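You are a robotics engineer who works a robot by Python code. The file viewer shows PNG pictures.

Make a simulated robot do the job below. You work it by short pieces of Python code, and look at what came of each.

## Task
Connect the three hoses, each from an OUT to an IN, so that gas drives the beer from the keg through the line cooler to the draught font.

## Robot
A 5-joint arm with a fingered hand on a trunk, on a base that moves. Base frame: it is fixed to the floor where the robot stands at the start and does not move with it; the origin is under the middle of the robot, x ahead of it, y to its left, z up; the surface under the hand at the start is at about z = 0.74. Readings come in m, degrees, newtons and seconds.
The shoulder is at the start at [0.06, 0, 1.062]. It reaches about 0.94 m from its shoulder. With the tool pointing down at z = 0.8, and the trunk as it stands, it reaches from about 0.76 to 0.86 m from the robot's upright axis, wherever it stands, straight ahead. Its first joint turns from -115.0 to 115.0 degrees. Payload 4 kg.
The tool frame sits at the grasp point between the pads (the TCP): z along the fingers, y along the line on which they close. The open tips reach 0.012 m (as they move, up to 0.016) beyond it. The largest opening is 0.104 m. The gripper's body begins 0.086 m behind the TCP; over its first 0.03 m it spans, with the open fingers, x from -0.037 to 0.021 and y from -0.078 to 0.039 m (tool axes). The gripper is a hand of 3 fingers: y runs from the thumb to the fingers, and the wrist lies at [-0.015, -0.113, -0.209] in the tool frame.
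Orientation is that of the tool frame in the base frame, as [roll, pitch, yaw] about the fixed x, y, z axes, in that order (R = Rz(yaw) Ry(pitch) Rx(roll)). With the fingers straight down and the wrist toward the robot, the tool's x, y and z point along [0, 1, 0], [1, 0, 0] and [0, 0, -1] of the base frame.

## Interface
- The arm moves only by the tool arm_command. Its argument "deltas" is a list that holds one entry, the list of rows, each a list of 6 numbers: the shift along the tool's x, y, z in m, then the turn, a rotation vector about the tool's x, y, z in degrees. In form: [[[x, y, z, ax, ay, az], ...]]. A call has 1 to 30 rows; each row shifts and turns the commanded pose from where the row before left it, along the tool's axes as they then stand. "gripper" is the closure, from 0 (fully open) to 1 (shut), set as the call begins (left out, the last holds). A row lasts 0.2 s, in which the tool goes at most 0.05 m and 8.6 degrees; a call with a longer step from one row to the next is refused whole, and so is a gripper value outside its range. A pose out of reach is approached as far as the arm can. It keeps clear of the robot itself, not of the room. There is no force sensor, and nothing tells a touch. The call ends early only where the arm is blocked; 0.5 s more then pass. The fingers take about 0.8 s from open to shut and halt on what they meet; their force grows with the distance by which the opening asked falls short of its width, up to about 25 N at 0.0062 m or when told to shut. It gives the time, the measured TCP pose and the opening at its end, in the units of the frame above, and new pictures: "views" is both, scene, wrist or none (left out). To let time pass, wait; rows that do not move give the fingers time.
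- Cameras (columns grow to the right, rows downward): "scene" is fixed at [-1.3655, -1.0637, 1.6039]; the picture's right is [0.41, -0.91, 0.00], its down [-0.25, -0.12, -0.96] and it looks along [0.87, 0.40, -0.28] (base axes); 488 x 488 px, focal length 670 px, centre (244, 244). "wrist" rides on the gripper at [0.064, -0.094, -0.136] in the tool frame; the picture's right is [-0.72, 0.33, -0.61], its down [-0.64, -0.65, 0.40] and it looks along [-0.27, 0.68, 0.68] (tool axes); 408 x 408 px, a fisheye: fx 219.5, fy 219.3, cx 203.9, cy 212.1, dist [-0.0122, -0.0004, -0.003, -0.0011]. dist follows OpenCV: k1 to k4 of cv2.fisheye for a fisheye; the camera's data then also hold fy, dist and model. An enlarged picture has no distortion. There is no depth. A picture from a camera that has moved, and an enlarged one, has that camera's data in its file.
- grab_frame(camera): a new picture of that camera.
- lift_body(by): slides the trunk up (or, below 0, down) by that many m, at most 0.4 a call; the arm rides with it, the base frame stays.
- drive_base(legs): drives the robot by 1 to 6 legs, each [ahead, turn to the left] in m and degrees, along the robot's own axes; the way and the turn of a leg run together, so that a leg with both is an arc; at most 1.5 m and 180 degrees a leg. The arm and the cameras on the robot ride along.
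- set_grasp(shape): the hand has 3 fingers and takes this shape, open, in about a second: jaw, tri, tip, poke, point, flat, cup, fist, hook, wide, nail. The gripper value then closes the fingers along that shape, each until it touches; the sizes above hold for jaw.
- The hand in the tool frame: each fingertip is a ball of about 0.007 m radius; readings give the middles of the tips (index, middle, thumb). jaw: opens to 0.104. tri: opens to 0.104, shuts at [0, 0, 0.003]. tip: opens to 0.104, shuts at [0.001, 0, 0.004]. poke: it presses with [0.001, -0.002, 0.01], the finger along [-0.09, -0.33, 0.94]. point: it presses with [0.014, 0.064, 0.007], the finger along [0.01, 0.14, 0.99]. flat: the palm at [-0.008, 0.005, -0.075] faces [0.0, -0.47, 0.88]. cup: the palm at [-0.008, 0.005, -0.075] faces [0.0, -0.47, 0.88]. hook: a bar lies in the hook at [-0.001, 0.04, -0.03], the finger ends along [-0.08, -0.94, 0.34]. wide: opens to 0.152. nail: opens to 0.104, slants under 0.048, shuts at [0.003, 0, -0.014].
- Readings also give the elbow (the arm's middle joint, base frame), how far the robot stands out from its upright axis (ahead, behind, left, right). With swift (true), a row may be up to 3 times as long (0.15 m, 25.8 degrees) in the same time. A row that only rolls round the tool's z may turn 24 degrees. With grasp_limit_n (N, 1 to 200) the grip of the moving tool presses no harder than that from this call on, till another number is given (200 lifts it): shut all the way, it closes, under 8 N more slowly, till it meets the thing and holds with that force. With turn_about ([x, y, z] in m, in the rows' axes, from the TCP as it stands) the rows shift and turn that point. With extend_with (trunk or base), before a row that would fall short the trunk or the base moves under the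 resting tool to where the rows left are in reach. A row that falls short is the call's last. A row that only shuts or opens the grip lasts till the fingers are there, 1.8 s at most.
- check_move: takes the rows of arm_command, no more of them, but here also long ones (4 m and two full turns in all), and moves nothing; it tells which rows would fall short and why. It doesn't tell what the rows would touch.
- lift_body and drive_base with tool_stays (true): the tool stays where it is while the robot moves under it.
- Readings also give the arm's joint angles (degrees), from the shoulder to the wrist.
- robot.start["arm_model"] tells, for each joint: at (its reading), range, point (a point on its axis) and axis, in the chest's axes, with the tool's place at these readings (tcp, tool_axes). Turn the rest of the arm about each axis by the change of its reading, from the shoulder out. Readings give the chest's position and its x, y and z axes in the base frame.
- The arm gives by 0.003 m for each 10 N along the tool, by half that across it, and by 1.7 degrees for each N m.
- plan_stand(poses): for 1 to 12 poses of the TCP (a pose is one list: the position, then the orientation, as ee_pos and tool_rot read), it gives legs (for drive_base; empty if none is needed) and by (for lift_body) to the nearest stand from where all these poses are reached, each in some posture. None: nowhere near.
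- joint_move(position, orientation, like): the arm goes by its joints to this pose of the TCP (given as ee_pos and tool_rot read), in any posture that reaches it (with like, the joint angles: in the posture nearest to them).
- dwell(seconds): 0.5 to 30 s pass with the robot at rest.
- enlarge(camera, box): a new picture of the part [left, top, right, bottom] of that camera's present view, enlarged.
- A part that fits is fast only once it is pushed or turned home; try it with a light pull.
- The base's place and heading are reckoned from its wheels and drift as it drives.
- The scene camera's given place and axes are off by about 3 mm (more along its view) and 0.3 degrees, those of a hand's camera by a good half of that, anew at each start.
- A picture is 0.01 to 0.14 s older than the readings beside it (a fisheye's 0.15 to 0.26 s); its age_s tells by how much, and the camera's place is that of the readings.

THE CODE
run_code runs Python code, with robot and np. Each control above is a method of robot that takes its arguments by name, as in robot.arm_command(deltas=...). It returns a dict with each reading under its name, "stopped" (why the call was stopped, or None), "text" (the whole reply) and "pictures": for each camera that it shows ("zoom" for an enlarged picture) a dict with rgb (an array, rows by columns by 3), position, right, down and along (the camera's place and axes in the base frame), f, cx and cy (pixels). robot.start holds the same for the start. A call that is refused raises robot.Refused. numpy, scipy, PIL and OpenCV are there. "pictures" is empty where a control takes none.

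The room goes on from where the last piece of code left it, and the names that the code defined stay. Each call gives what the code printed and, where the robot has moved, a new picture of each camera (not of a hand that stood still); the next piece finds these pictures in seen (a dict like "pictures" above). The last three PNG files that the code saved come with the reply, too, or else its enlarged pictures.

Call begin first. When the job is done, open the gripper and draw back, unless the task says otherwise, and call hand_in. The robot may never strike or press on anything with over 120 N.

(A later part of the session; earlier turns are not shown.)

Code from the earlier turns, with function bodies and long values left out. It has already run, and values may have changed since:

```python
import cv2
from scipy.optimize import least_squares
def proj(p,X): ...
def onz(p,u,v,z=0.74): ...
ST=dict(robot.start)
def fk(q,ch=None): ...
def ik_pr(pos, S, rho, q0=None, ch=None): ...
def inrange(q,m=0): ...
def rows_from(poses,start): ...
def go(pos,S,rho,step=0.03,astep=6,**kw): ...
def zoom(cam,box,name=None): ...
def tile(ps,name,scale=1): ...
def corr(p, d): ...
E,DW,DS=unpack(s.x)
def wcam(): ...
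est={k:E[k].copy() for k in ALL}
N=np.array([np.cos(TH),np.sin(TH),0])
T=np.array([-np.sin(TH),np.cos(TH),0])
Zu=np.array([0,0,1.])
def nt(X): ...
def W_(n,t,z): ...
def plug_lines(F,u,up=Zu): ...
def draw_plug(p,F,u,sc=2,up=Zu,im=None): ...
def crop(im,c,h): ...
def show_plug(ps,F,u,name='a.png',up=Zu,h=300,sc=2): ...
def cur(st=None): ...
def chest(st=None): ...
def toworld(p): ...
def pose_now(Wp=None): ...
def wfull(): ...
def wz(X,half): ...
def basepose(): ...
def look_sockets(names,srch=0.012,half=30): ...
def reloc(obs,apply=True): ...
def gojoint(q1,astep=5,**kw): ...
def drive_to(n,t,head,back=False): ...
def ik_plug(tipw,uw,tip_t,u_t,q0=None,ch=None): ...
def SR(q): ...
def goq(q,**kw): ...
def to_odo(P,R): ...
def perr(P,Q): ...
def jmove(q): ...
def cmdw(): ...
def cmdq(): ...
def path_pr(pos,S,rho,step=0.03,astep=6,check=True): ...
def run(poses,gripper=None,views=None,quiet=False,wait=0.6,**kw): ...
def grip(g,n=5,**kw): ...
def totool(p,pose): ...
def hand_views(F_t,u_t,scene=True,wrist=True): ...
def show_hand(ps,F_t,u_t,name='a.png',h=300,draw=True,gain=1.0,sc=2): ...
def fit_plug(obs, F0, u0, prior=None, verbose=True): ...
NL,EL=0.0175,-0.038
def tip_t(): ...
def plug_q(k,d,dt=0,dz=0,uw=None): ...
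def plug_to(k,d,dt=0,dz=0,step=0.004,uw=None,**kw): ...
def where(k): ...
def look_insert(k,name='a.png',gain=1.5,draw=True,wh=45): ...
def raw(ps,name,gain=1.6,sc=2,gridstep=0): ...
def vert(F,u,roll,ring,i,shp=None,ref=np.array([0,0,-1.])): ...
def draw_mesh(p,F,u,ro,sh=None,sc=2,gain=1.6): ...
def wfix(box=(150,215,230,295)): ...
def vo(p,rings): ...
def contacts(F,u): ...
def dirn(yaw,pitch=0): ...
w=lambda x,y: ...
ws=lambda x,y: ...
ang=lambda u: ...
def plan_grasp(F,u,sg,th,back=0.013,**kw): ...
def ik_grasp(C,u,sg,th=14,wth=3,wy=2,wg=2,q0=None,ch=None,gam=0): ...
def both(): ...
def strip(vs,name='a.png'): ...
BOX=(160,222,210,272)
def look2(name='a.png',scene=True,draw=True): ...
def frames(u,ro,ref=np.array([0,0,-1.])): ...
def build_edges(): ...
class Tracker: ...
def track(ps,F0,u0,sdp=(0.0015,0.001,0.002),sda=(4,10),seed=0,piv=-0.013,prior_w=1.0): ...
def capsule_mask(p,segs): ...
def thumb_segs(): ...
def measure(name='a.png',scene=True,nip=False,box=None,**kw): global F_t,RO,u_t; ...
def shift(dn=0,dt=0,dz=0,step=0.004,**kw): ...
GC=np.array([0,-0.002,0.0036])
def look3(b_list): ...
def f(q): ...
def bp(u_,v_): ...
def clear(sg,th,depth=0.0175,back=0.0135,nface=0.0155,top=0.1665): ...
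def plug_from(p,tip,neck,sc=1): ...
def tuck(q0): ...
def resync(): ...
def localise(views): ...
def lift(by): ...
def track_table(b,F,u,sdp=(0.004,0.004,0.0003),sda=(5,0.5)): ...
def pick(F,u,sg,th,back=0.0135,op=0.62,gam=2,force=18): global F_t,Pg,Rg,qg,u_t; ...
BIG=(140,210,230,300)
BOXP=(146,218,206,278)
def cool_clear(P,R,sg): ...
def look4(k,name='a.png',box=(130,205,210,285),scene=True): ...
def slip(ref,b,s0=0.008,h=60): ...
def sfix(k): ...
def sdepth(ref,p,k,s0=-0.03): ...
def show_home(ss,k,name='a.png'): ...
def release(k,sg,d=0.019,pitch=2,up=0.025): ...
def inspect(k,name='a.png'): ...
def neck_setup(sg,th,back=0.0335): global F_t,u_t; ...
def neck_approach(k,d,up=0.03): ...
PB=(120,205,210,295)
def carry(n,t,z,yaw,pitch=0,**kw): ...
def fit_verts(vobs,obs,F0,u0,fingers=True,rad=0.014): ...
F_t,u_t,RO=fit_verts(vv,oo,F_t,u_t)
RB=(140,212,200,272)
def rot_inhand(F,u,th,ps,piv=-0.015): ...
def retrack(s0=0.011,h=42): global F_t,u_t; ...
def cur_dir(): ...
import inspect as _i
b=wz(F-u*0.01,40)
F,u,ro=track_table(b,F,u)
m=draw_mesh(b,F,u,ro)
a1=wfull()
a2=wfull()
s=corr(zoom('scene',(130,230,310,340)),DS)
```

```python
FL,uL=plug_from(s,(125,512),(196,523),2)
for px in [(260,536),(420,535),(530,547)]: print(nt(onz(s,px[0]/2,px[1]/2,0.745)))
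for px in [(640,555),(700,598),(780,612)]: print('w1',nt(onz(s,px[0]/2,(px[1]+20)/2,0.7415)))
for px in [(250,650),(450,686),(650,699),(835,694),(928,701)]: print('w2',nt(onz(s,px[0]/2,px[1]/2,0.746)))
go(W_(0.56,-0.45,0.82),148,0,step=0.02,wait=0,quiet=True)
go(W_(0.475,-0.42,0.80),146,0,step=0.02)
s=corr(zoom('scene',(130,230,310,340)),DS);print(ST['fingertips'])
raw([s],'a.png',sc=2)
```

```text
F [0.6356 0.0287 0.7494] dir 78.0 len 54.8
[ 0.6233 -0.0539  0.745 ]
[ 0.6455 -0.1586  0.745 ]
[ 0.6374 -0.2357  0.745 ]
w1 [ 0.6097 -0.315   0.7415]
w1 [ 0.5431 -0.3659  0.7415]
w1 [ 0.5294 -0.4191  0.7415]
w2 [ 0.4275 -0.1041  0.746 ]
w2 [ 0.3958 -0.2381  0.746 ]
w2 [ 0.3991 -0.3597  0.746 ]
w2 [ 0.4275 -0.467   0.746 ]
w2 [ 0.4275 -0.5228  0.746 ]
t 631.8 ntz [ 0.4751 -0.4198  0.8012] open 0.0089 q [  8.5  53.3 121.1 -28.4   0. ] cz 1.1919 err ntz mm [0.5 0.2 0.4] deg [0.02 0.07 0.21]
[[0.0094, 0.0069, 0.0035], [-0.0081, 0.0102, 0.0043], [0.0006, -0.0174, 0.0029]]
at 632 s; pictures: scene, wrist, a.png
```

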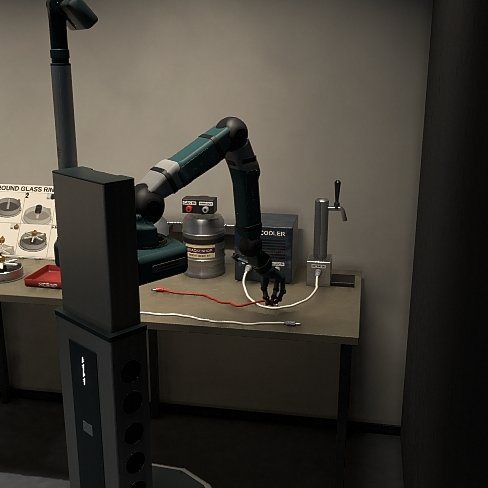

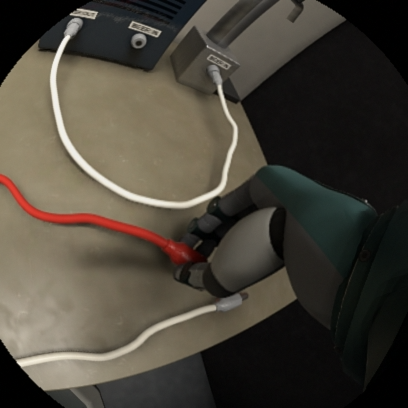

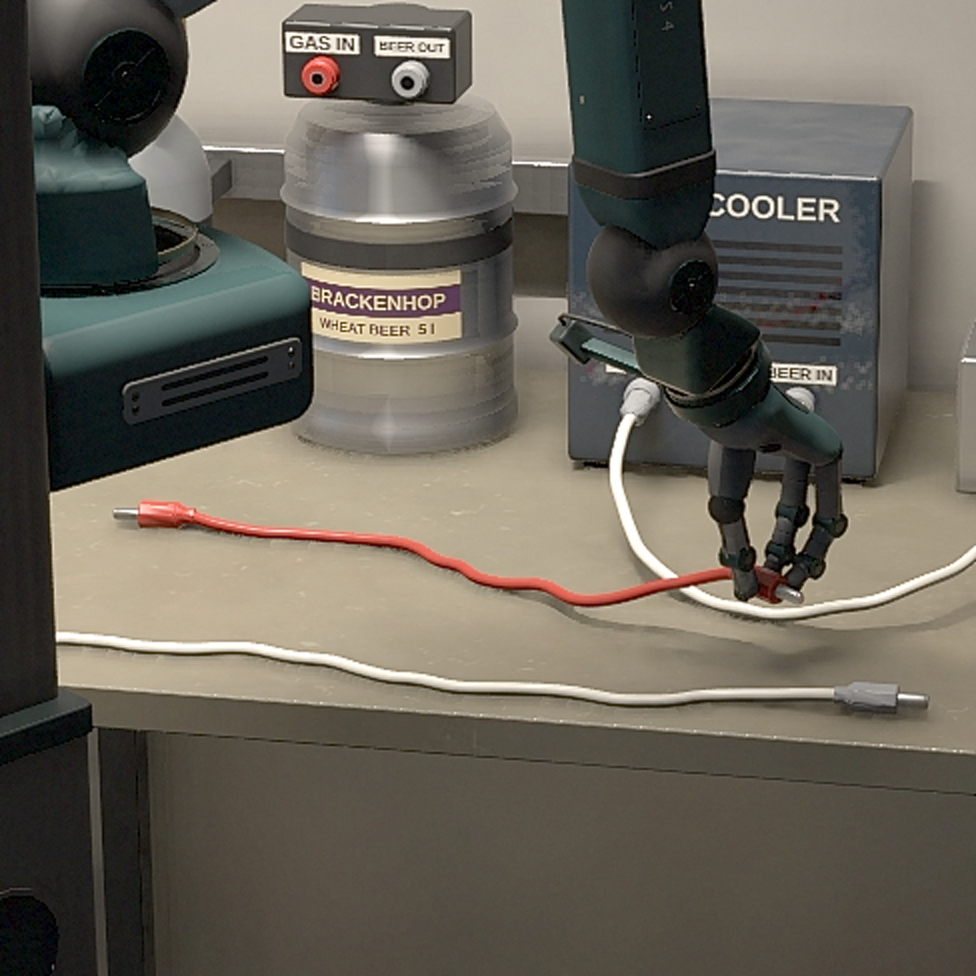

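```python
go(W_(0.462,-0.415,0.775),144,0,step=0.01,wait=0,quiet=True)
go(W_(0.462,-0.415,0.7535),143,0,step=0.005)
grip(0.68,n=4)
go(W_(0.462,-0.415,0.84),145,0,step=0.015,wait=0)
go(W_(0.56,-0.15,0.88),145,5,step=0.04,wait=0,quiet=True)
s=corr(zoom('scene',(130,230,310,340)),DS)
FL,uL=plug_from(s,(113,514),(196,514),2)
qg=plan_grasp(FL,uL,1,8,back=0.015,wth=0.5,wy=4,wg=0.5,gam=2)
Pg,Rg=fk(qg);qh,_=ik_pr(Pg+[0,0,0.06],*SR(qg))
goq(qh,gripper=0.5)
b=wz(FL-uL*0.01,40)
tile([draw_mesh(b,FL,uL,0.39)],'a.png')
```

```text
t 634.8 ntz [ 0.4611 -0.4143  0.7549] open 0.0076 q [  9.3  61.7 120.2 -38.9   0.1] cz 1.1919 err ntz mm [-0.1 -0.1  1.3] deg [ 0.04  0.02 -0.08]
open 0.035 [[0.0085, 0.0244, 0.0047], [-0.0085, 0.0234, 0.0038], [-0.0004, -0.0249, 0.0029]] 
t 638.7 ntz [ 0.463  -0.414   0.8422] open 0.035 q [  9.   45.8 127.2 -27.9   0.2] cz 1.1919 err ntz mm [1.7 0.9 1.4] deg [0.15 0.   0.13]
F [0.6373 0.0347 0.7494] dir 100.9 len 56.2
[-46.0813  65.399  106.7573 -31.8919  12.7835] {'yawmis': -9.3, 'gamma': 2.0, 'theta': 7.8, 'ok': 1.0, 'e': 0.0} TCP [0.642  0.0195 0.7522] ball z [0.7499, 0.7473, 0.7487]
t 643.9 ntz [0.6426 0.0189 0.8135] open 0.0508 q [-46.   55.4 112.6 -27.7  12.8] cz 1.1919 err ntz mm [ 0.8 -0.3  1.5] deg [-0.04  0.04 -0.12]
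at 644 s; pictures: scene, wrist, a.png
```

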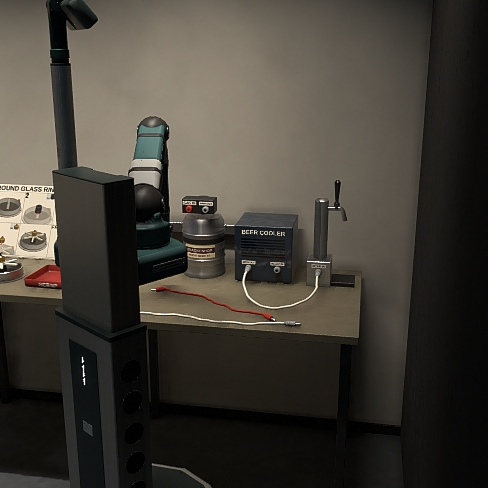

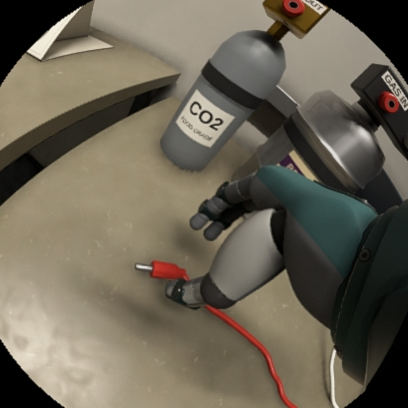

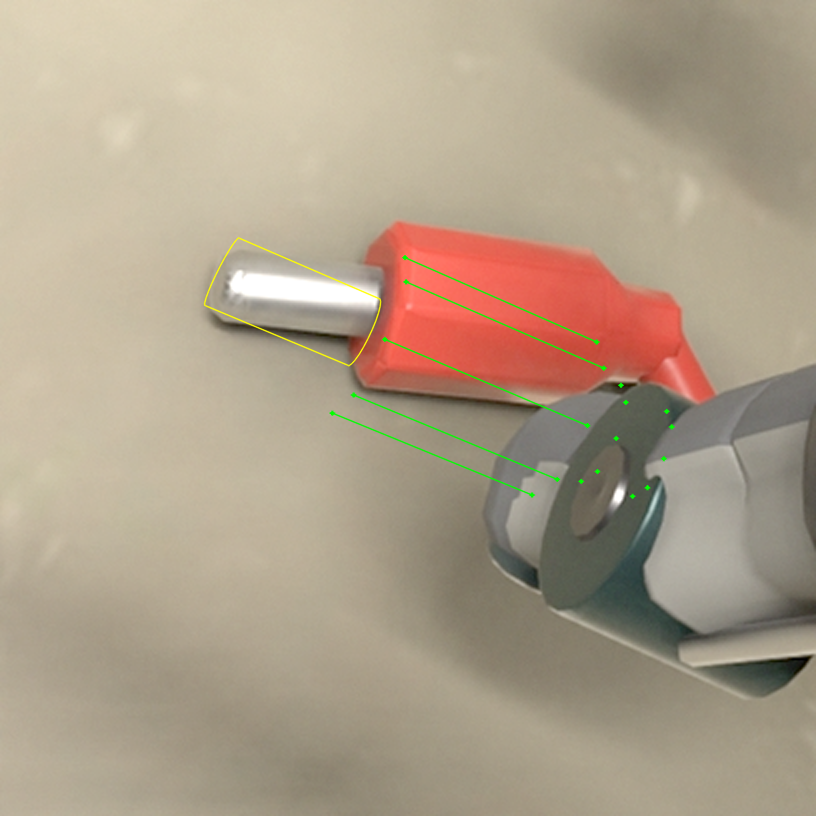

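```python
FL,uL=plug_from(b,(222,284),(678,332),2)
FL,uL,ro=track_table(b,FL,uL)
tile([draw_mesh(b,FL,uL,ro)],'a.png')
qg=plan_grasp(FL,uL,1,8,back=0.015,wth=0.5,wy=4,wg=0.5,gam=2)
for th in (10,5,0,-5,-10):
    t_=np.radians(th);ut=np.array([np.cos(t_),0,np.sin(t_)]);Ft=GC+ut*0.015
    for d in (-0.01,0.012):
        q,e=ik_plug(est['gasout']+N*d,N,Ft+NL*ut,ut);P,R=fk(q)
        print(th,d,np.round(q,1),round(e,3),inrange(q,1),'S',np.round(SR(q),1),'y',np.round(nt(R[:,1]),2),'z',np.round(nt(R[:,2]),2))
print(RB,BOXP,BIG,PB,BOX)
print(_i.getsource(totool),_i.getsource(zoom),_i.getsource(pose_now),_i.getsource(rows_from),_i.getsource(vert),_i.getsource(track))
```

```text
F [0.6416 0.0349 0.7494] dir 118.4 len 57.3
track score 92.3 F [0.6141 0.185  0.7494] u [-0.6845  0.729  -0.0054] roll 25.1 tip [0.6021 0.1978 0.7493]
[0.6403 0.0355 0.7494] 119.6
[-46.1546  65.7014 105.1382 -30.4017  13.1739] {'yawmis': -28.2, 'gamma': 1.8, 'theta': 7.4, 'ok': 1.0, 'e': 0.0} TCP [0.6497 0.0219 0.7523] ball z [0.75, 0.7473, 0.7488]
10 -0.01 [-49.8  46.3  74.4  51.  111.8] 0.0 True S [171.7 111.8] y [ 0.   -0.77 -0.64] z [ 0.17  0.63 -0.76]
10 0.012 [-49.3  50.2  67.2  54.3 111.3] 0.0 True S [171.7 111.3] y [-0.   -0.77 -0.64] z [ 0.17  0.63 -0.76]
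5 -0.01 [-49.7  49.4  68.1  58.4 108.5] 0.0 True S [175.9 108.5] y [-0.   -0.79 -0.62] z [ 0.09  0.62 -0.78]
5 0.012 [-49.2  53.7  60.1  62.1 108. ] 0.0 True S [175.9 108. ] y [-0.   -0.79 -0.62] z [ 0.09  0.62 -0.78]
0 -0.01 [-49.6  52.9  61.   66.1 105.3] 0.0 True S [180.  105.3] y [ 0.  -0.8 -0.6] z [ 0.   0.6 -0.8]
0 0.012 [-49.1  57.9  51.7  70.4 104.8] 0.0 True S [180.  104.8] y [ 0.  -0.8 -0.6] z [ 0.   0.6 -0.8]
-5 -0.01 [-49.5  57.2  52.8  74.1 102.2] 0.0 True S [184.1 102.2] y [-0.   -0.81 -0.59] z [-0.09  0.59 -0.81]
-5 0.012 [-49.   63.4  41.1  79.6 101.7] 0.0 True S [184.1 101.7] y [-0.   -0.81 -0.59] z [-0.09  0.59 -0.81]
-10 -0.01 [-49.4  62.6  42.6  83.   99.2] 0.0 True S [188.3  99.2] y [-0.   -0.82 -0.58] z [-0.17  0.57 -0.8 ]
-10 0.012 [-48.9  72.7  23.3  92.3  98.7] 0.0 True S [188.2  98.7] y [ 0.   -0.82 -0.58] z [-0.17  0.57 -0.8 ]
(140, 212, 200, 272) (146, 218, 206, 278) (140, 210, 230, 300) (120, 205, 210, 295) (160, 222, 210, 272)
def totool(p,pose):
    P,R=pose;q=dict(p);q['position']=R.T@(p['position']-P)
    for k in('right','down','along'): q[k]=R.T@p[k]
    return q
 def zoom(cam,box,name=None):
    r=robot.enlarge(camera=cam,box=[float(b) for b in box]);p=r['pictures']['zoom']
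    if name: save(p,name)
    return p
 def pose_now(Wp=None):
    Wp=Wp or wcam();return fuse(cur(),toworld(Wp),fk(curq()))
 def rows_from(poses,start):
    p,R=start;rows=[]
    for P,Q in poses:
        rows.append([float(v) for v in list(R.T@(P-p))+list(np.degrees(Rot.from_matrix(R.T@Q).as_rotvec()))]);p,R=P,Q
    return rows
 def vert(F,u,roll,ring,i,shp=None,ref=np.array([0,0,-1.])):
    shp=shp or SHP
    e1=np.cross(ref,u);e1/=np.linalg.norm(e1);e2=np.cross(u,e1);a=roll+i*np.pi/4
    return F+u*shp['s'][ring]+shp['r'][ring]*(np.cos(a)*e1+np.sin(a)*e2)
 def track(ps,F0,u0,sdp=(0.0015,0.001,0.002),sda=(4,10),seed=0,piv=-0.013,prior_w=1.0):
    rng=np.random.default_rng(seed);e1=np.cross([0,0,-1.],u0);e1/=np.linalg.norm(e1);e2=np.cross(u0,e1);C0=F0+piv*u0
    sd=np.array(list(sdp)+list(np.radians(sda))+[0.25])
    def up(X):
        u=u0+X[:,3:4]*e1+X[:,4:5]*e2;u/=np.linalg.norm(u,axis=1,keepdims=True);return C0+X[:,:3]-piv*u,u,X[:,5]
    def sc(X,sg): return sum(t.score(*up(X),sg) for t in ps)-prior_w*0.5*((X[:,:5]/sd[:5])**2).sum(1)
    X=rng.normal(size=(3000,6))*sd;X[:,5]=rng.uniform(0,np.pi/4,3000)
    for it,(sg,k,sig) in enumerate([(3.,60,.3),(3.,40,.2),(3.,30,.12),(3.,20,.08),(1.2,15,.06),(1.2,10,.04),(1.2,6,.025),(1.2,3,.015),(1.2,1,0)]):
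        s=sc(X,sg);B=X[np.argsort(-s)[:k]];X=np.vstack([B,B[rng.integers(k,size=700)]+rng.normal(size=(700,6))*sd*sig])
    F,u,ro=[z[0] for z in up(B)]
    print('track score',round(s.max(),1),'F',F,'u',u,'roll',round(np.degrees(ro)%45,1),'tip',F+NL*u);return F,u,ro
at 644 s; pictures: a.png
```

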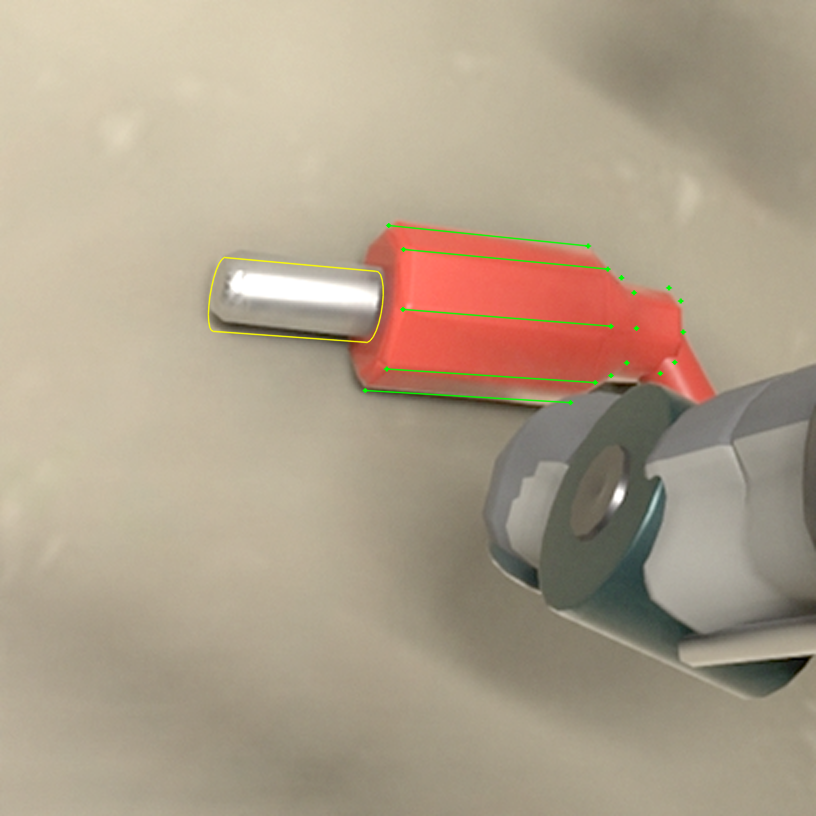

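```python
qg=plan_grasp(FL,uL,1,5,back=0.0135,wth=0.5,wy=4,wg=0.5,gam=2);Pg,Rg=fk(qg)
goq(ik_pr(Pg+[0,0,0.02],*SR(qg))[0],gripper=0.58,step=0.01,quiet=True,wait=0)
go(Pg,*SR(qg),step=0.005)
grip(1.0,n=6,grasp_limit_n=8)
v0=wfix(BIG)
# turn a bit further and draw along the hose's line
S_,r_=SR(qg)
go(Pg+N*0.012+T*0.015+Zu*0.003,S_,r_+4,step=0.004)
v1=wfix(BIG)
grip(0.68,n=4)
v2=wfix(BIG)
go(Pg+N*0.012+T*0.015+Zu*0.06,S_,r_,step=0.012,gripper=0.6)
raw([v0,v1,v2],'b.png',sc=1)
b=wz(FL+N*0.018+T*0.005,40)
raw([b],'a.png')
```

```text
[-46.6201  65.5635 104.7887 -29.4956   8.3793] {'yawmis': -23.9, 'gamma': 1.8, 'theta': 4.5, 'ok': 1.0, 'e': 0.0} TCP [0.6489 0.0236 0.7518] ball z [0.749, 0.7473, 0.7483]
t 647.5 ntz [0.6497 0.0254 0.7545] open 0.0436 q [-46.7  65.4 104.7 -29.4   8.3] cz 1.192 err ntz mm [0.9 0.9 1.8] deg [ 0.01 -0.17  0.1 ]
open 0.0133 [[0.0073, 0.0111, 0.0033], [-0.0084, 0.0124, 0.0043], [0.0005, -0.0159, 0.0035]] 
t 652.1 ntz [0.6605 0.038  0.7523] open 0.0132 q [-47.6  66.  101.9 -27.   12.2] cz 1.1919 err ntz mm [ 0.2 -0.3 -1.1] deg [-0.15  0.06  0.07]
open 0.0318 [[0.008, 0.0228, 0.0036], [-0.0089, 0.0239, 0.004], [-0.0003, -0.0234, 0.0029]] 
t 656.4 ntz [0.661  0.04   0.8116] open 0.0398 q [-48.   56.9 107.3 -23.4   8.4] cz 1.1919 err ntz mm [ 0.   1.3 -0.4] deg [0.04 0.   0.12]
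at 656 s; pictures: scene, wrist, b.png, a.png
```

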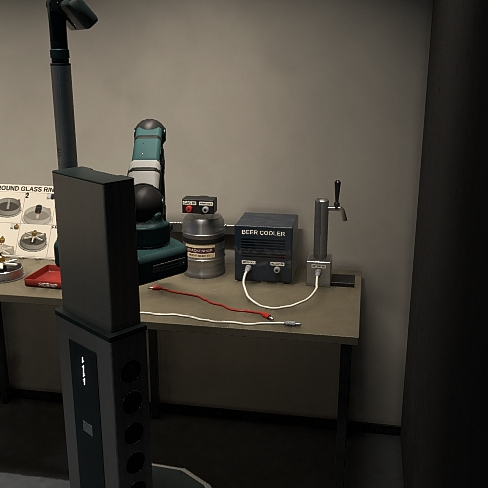

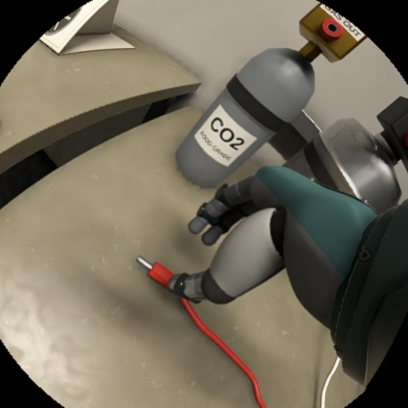

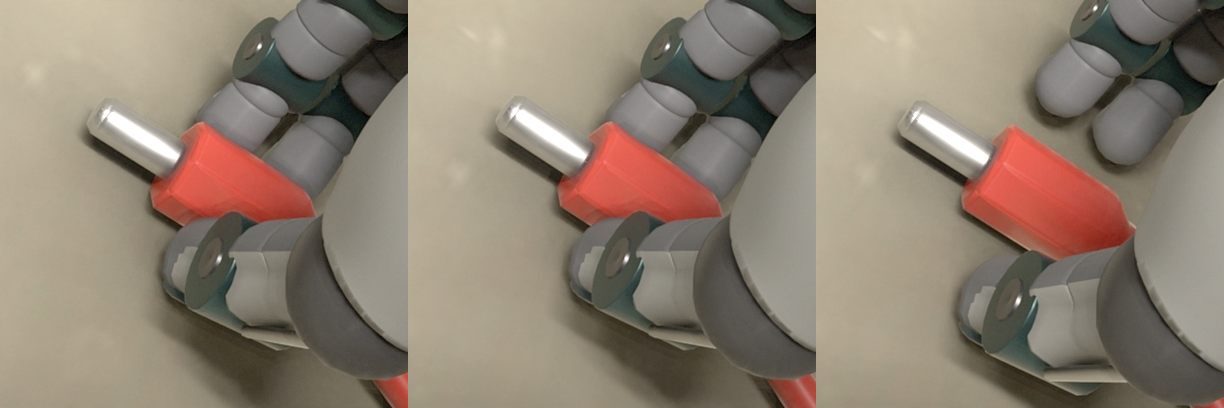

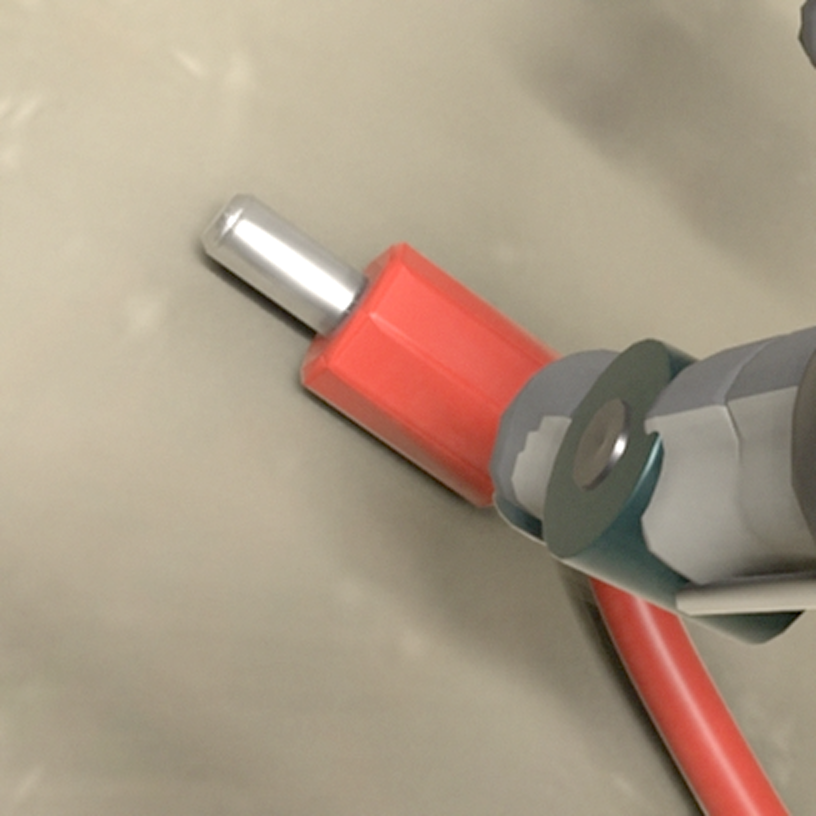

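```python
tp=onz(b,219/2,218/2,0.7494);bs=onz(b,345/2,308/2,0.7494);u0=(tp-bs)/np.linalg.norm(tp-bs);print(ang(u0),np.linalg.norm(tp-bs))
FL,uL,ro=track_table(b,tp-NL*u0,u0)
tile([draw_mesh(b,FL,uL,ro)],'b.png')
v=pick(FL,uL,1,8,back=0.0145,op=0.64)
b=wfix(RB);tile([draw_mesh(b,F_t,u_t,ro)],'c.png')
```

```text
95.1 0.017520163662780027
track score 67.3 F [0.6247 0.2069 0.7494] u [-0.3283  0.9445 -0.0042] roll 22.9 tip [0.6189 0.2234 0.7493]
[0.6558 0.0542 0.7494] 95.6
[-47.7459  66.3735 102.4435 -28.5353  12.624 ] {'yawmis': -2.1, 'gamma': 2.0, 'theta': 8.0, 'ok': 1.0, 'e': 0.0} TCP [0.6591 0.0394 0.7522] ball z [0.7499, 0.7473, 0.7487]
t 657.8 pos [0.6364, 0.1774, 0.7801] rot [177.9, -7.8, 106.1] open 0.037 q [-47.7  61.8 105.3 -26.9  12.5] chest [0.0881, -0.0619, 1.1919] base [0.0845, -0.0627, -22.0] 
  err [ 0.721  -0.1573  0.5635] [-0.0992 -0.114   0.0794]
t 660.0 ntz [0.6581 0.04   0.7575] open 0.037 q [-47.8  65.4 103.1 -28.3  12.5] cz 1.1919 err ntz mm [-0.4  0.8  0.6] deg [-0.09 -0.05  0.14]
t 661.3 ntz [0.6598 0.0399 0.7531] open 0.0372 q [-47.7  66.2 102.4 -28.2  12.5] cz 1.1919 err ntz mm [-0.2  0.7  0.9] deg [-0.14  0.01  0.09]
open 0.0123 [[0.0092, 0.011, 0.0042], [-0.0082, 0.0108, 0.0044], [-0.0009, -0.0167, 0.0025]] 
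open 0.0102 [[0.0092, 0.011, 0.0042], [-0.008, 0.0109, 0.0042], [0.0, -0.0161, 0.003]] 
t 666.8 ntz [0.6586 0.0396 0.773 ] open 0.0101 q [-47.7  63.  104.6 -27.4  12.4] cz 1.1919 err ntz mm [-0.   0.   0.9] deg [-0.13 -0.09  0.06]
[[0.0092, 0.011, 0.0042], [-0.0088, 0.011, 0.0038], [0.0, -0.0161, 0.003]]
at 667 s; pictures: scene, wrist, b.png, a.png, c.png
```

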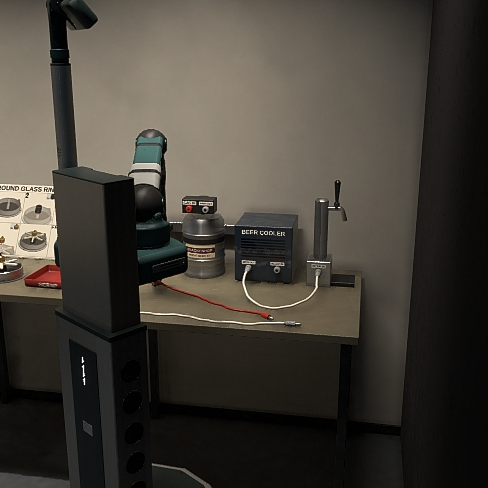

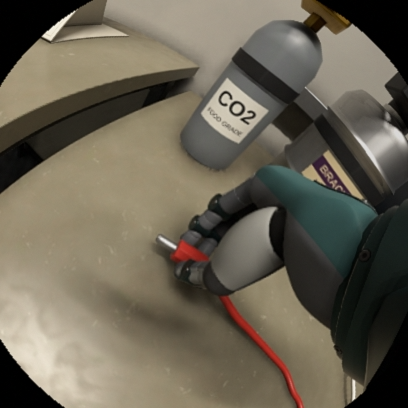

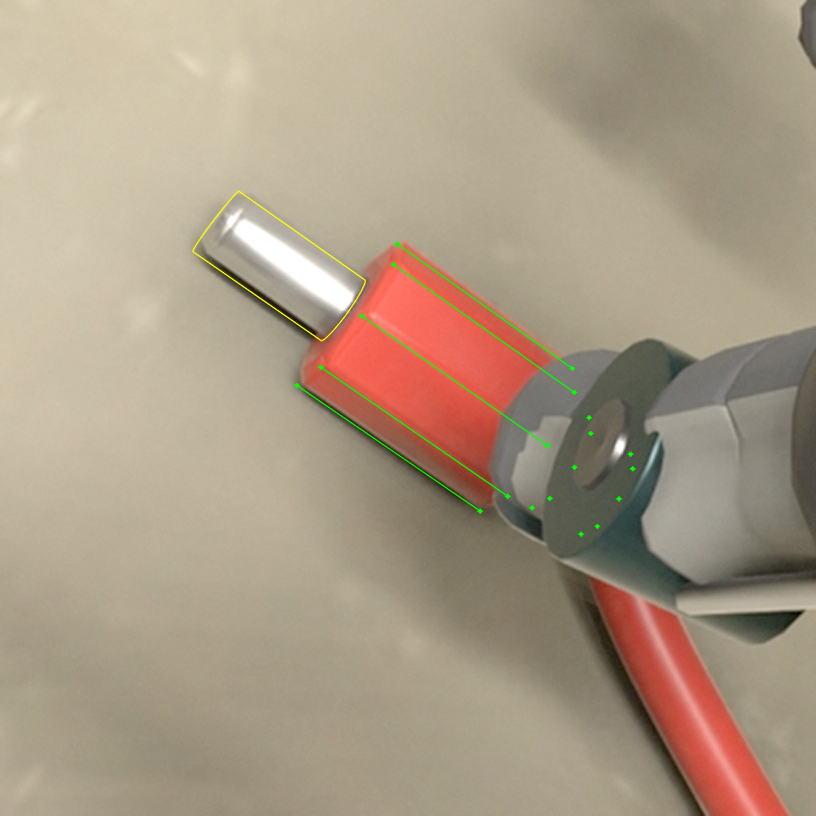

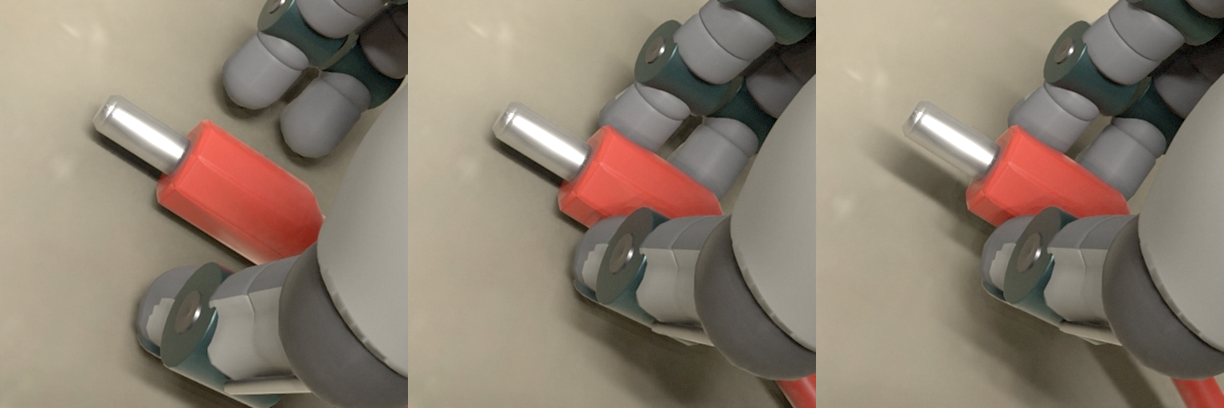

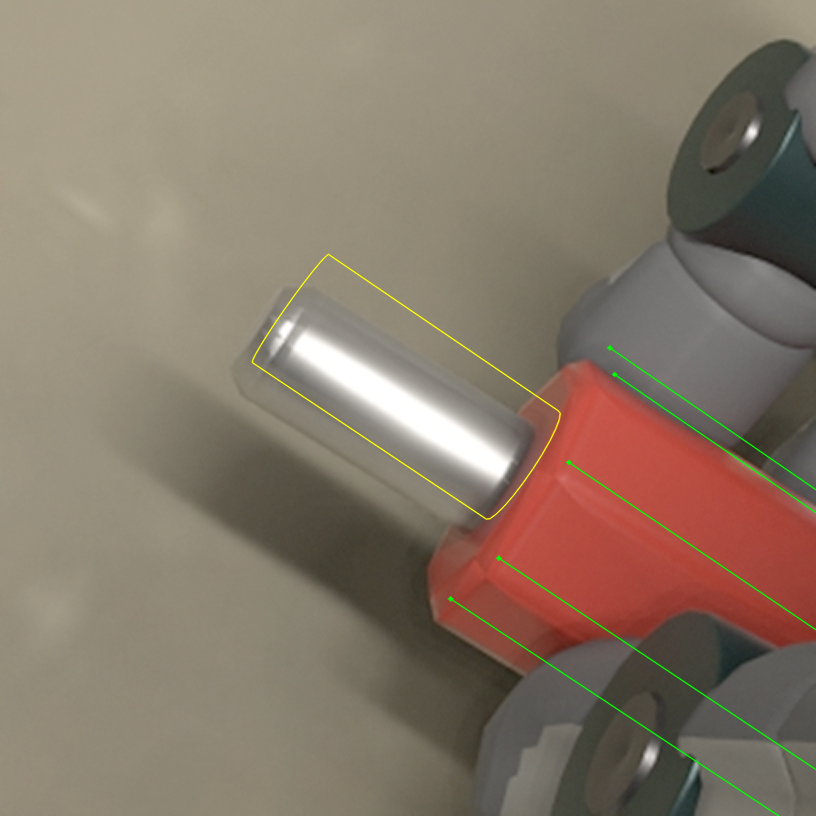

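```python
ft=np.array([[0.0092, 0.011, 0.0042], [-0.0084, 0.011, 0.004], [0.0, -0.0161, 0.003]])
Pq=Pg.copy();Pq[2]=0.7528
def pri(F,u):
    d=[np.linalg.norm(np.cross(t-F,u)) for t in ft]
    return [((d[0]+d[1])/2-d[2])/0.001,(d[0]-d[1])/0.0008,((Pq+Rg@(F-0.013*u))[2]-0.7494)/0.0008,(Rg@u)[2]/0.03]
F_t,u_t=fit_plug([(b,w(261,334),NL,.0002),(b,w(495,478),0,.0003)],F_t,u_t,pri);contacts(F_t,u_t)
F00,u00=F_t.copy(),u_t.copy()
q=plug_q('gasout',-0.014);print(q)
goq(q,step=0.03,astep=8)
where('gasout')
b1=wfix(RB);t1=ST['t'];PO1=pose_now()
b1s=wfix((125,205,185,265))
im=draw_mesh(b1,F_t,u_t,ro)
P,R=PO1
def ringdraw(im,p,k,PO,sc=2,rr=0.0048):
    P,R=PO
    ring=np.array([(proj(p,R.T@(est[k]+rr*(np.cos(t)*T+np.sin(t)*Zu)-P))*sc-0.5)*8 for t in np.linspace(0,2*np.pi,30)]).astype(np.int32)
    cv2.polylines(im,[ring],True,(255,0,255),1,cv2.LINE_AA,3);return im
tile([ringdraw(im,b1,'gasout',PO1)],'a.png');print(ST['fingertips'],proj(b1,R.T@(est['gasout']-P))*2)
```

```text
F [ 0.0151 -0.0035  0.0061] u [ 0.9878 -0.047   0.1483] res mm [0.1 0.3] sd [0.3 0.4 0.8 1.1 1.8]
index s -6.8 radial 14.2 [ 0.8 14.2 -0.9]
middle s -24.6 radial 13.4 [ 0.4 13.4  1.3]
thumb s -14.8 radial 13.3 [ -0.5 -13.3  -0.9]
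[-49.9382  47.3286  72.0902  55.2061 113.0688]
t 671.5 ntz [0.7418 0.0882 1.0219] open 0.0098 q [-49.9  47.3  72.1  55.3 112.9] cz 1.1919 err ntz mm [-0.3 -0.8  0. ] deg [-0.02  0.07  0.16]
  tip-socket ntz mm [-14.3  -0.7  -0. ] dir yaw,pitch [ 0.2 -0.1]
[[0.0092, 0.011, 0.0042], [-0.0088, 0.011, 0.0038], [0.0014, -0.0158, 0.0034]] [ 49.2475 219.1855]
at 672 s; pictures: scene, wrist, a.png
```

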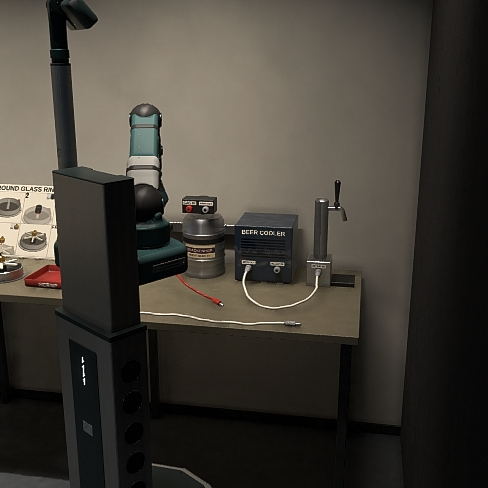

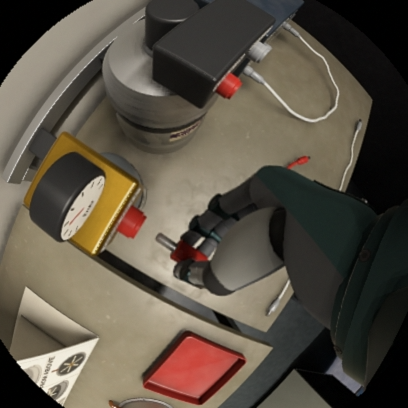

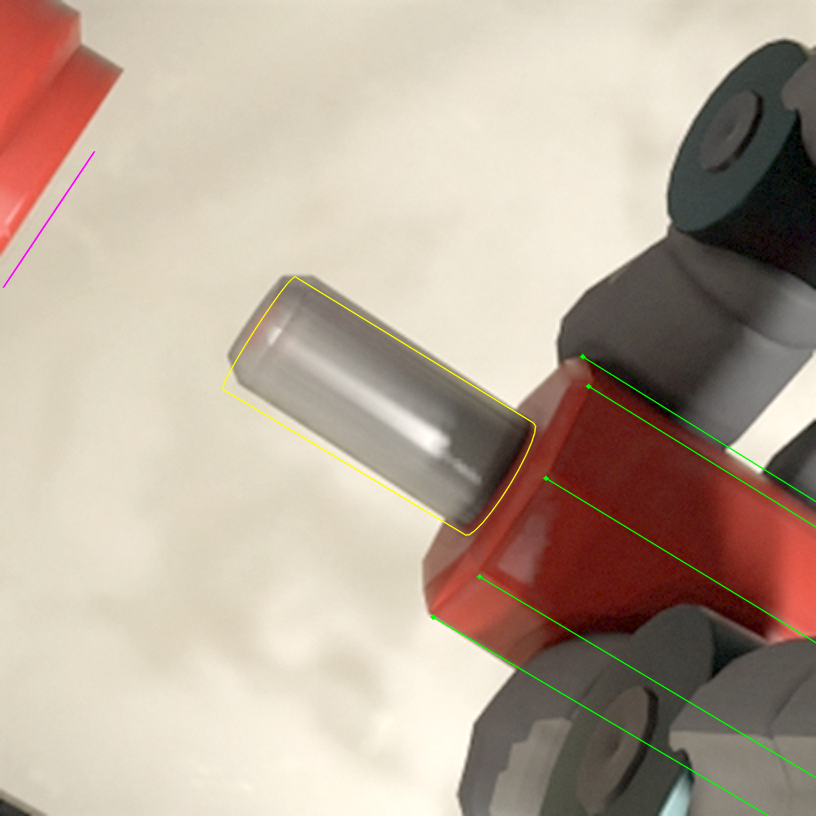

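```python
def refit(b,tip,base,F0,u0):
    def f(z):
        F,u=rot_inhand(F0,u0,z[0],z[1]);F=F+z[2]*u+np.array([0,z[3],z[4]])
        return np.concatenate([(proj(b,F+NL*u)-np.array(tip))/1.,(proj(b,F)-np.array(base))/1.5,[z[0]/0.1,z[1]/0.015,z[2]/0.001,z[3]/0.0004,z[4]/0.0004]])
    z=least_squares(f,np.zeros(5),x_scale=[.01,.01,.001,.001,.001]).x
    F,u=rot_inhand(F0,u0,z[0],z[1]);F=F+z[2]*u+np.array([0,z[3],z[4]]);print('refit deg',np.round(np.degrees(z[:2]),1),'mm',np.round(z[2:]*1000,2),F,u);return F,u
F_t,u_t=refit(b1,w(256,317),w(489,468),F00,u00)
REF=(b1,F_t.copy(),u_t.copy());retrack()
plug_to('gasout',-0.002,step=0.006)
b2=wfix(RB);PO2=pose_now();t2=ST['t']
tile([ringdraw(ringdraw(draw_mesh(b2,F_t,u_t,ro),b2,'gasout',PO2),b2,'gasout',PO2,rr=0.0105)],'a.png')
```

```text
refit deg [2.4 0.1] mm [ 0.84 -0.04  0.14] [ 0.016  -0.0036  0.0057] [ 0.9933 -0.045   0.1061]
retrack [0. 0.] 1.0 [0. 0.]
t 672.9 ntz [0.7535 0.0877 1.0213] open 0.0098 q [-49.5  50.9  65.1  60.7 111.1] cz 1.1919 err ntz mm [-0.2 -1.7  0. ] deg [-0.06  0.13 -0.1 ]
  tip-socket ntz mm [-2.2 -1.8 -0.1] dir yaw,pitch [-0.1 -0.1]
at 673 s; pictures: scene, wrist, a.png
```

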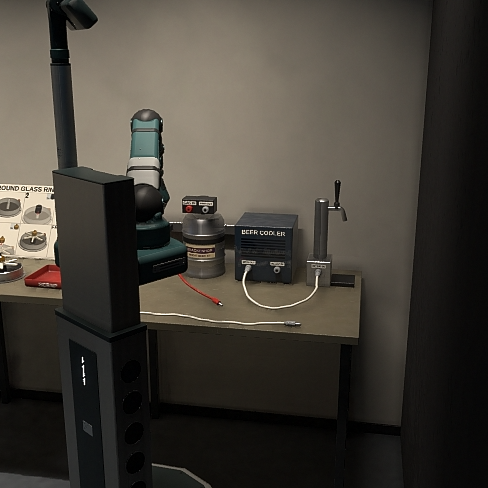

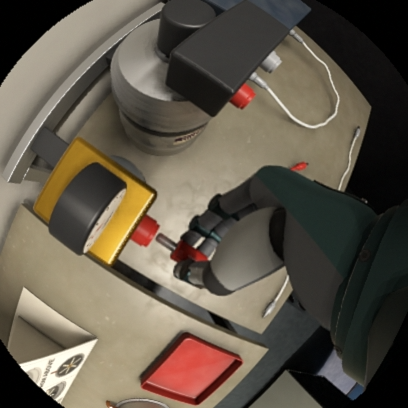

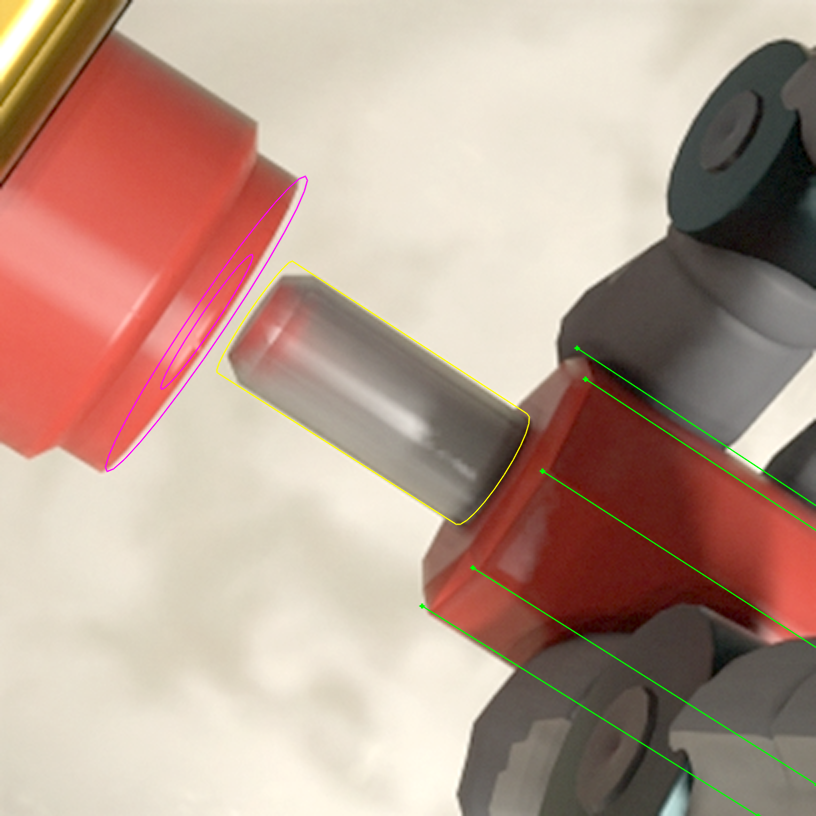

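```python
plug_to('gasout',-0.0015,dt=0.0015,dz=-0.0002,step=0.002)
c1=wfix(RB);P1=pose_now()
plug_to('gasout',0.004,dt=0.0013,dz=-0.0002,step=0.002)
c2=wfix(RB);P2=pose_now()
tile([ringdraw(draw_mesh(c,F_t,u_t,ro),c,'gasout',P_,rr=0.0105) for c,P_ in ((c1,P1),(c2,P2))],'a.png');print(ST['fingertips'])
```

```text
t 674.2 ntz [0.7542 0.0887 1.0214] open 0.0099 q [-49.6  51.   64.8  60.8 111.2] cz 1.1919 err ntz mm [ 0.  -1.6  0.3] deg [-0.06  0.07 -0.1 ]
  tip-socket ntz mm [-1.4 -0.2  0.1] dir yaw,pitch [-0.1 -0.1]
t 675.6 ntz [0.7573 0.0891 1.0206] open 0.0098 q [-49.5  52.1  63.   61.7 111.1] cz 1.1912 err ntz mm [-2.6 -0.9 -0.2] deg [-0.01  0.22 -0.07]
  tip-socket ntz mm [ 1.4  0.3 -0.5] dir yaw,pitch [-0.1 -0.2]
[[0.0092, 0.011, 0.0042], [-0.0088, 0.011, 0.0038], [0.0007, -0.0165, 0.0023]]
at 676 s; pictures: scene, wrist, a.png
```

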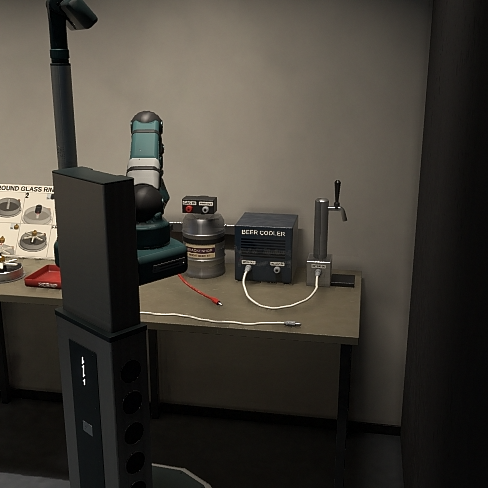

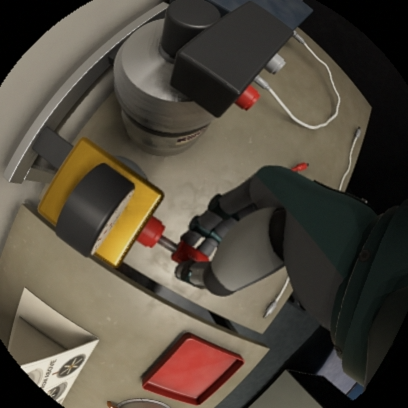

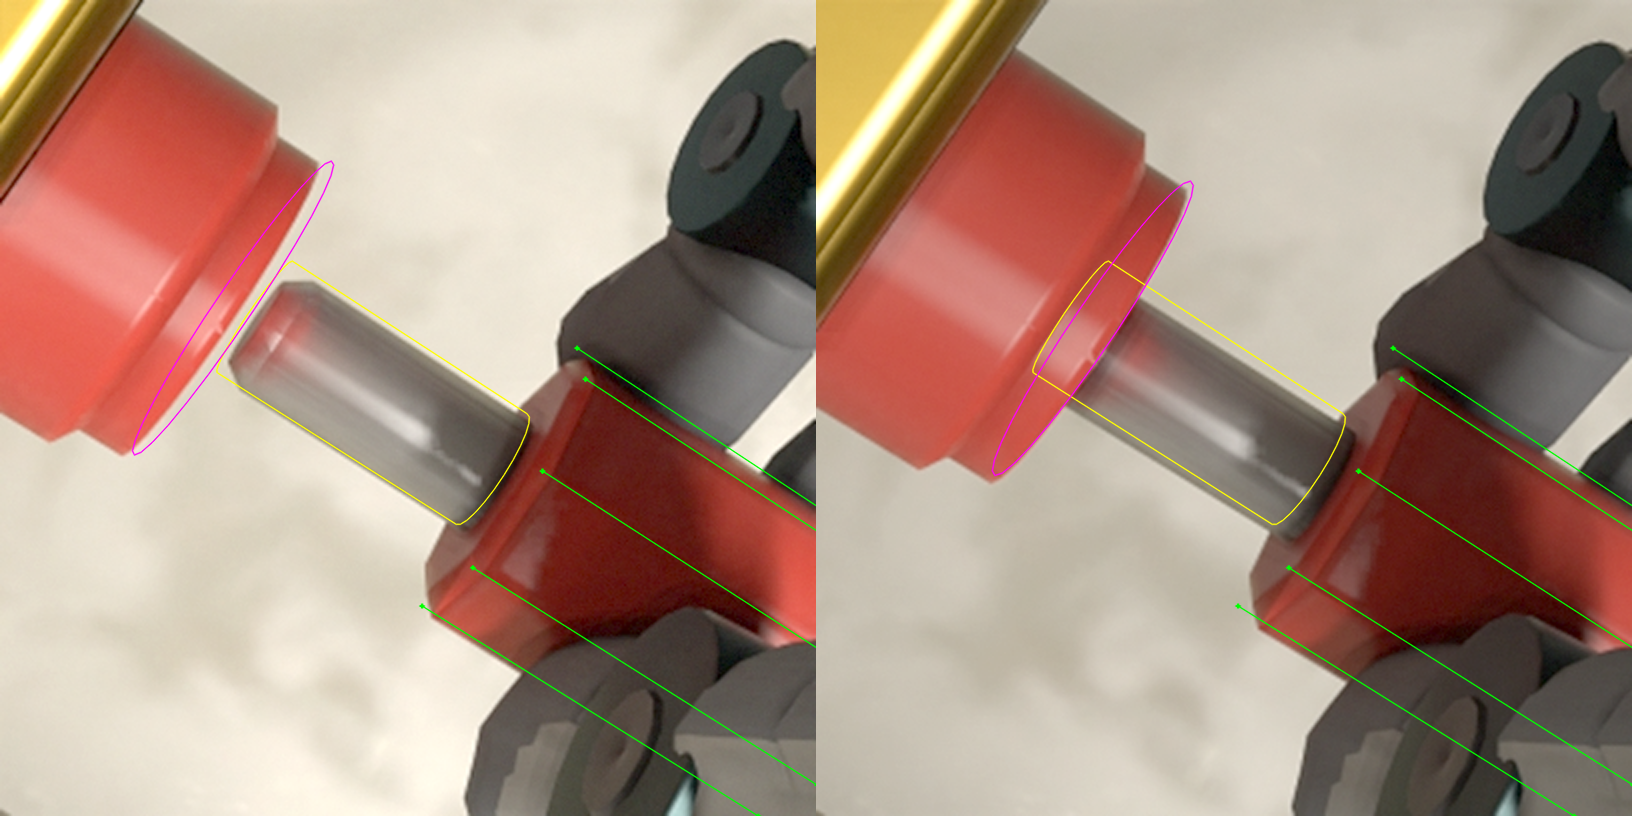

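```python
def try_in(k,dt,dz,d=0.003,box=RB):
    P,R=cmdw();o=nt(P+R@tip_t()-est[k])
    plug_to(k,-0.0025,dt=o[1],dz=o[2],step=0.004,wait=0,quiet=True)
    plug_to(k,-0.002,dt=dt,dz=dz,step=0.002)
    c1=wfix(box);P1=pose_now()
    plug_to(k,d,dt=dt,dz=dz,step=0.002)
    c2=wfix(box);P2=pose_now()
    tile([ringdraw(draw_mesh(c,F_t,u_t,ro),c,k,P_,rr=0.0105) for c,P_ in ((c1,P1),(c2,P2))],'a.png');print(ST['fingertips']);return c1,c2
c1,c2=try_in('gasout',0.0006,0.0017)
```

```text
tip-socket ntz mm [-3.   1.3  0.1] dir yaw,pitch [-0.1  0. ]
t 677.6 ntz [0.7542 0.0904 1.0232] open 0.0098 q [-49.6  51.   64.6  61.  111.2] cz 1.1914 err ntz mm [ 0.3 -0.3 -0.1] deg [-0.03  0.07 -0.1 ]
  tip-socket ntz mm [-1.7  0.2  1.5] dir yaw,pitch [-0.1 -0.1]
t 679.3 ntz [0.7584 0.0892 1.0242] open 0.0099 q [-49.5  51.8  63.1  61.7 111.2] cz 1.1914 err ntz mm [-0.2 -0.1  0.3] deg [-0.01  0.07 -0.14]
  tip-socket ntz mm [2.8 0.5 2. ] dir yaw,pitch [-0.1 -0.1]
[[0.0092, 0.011, 0.0042], [-0.0088, 0.011, 0.0038], [0.0008, -0.0163, 0.0024]]
at 679 s; pictures: scene, wrist, a.png
```

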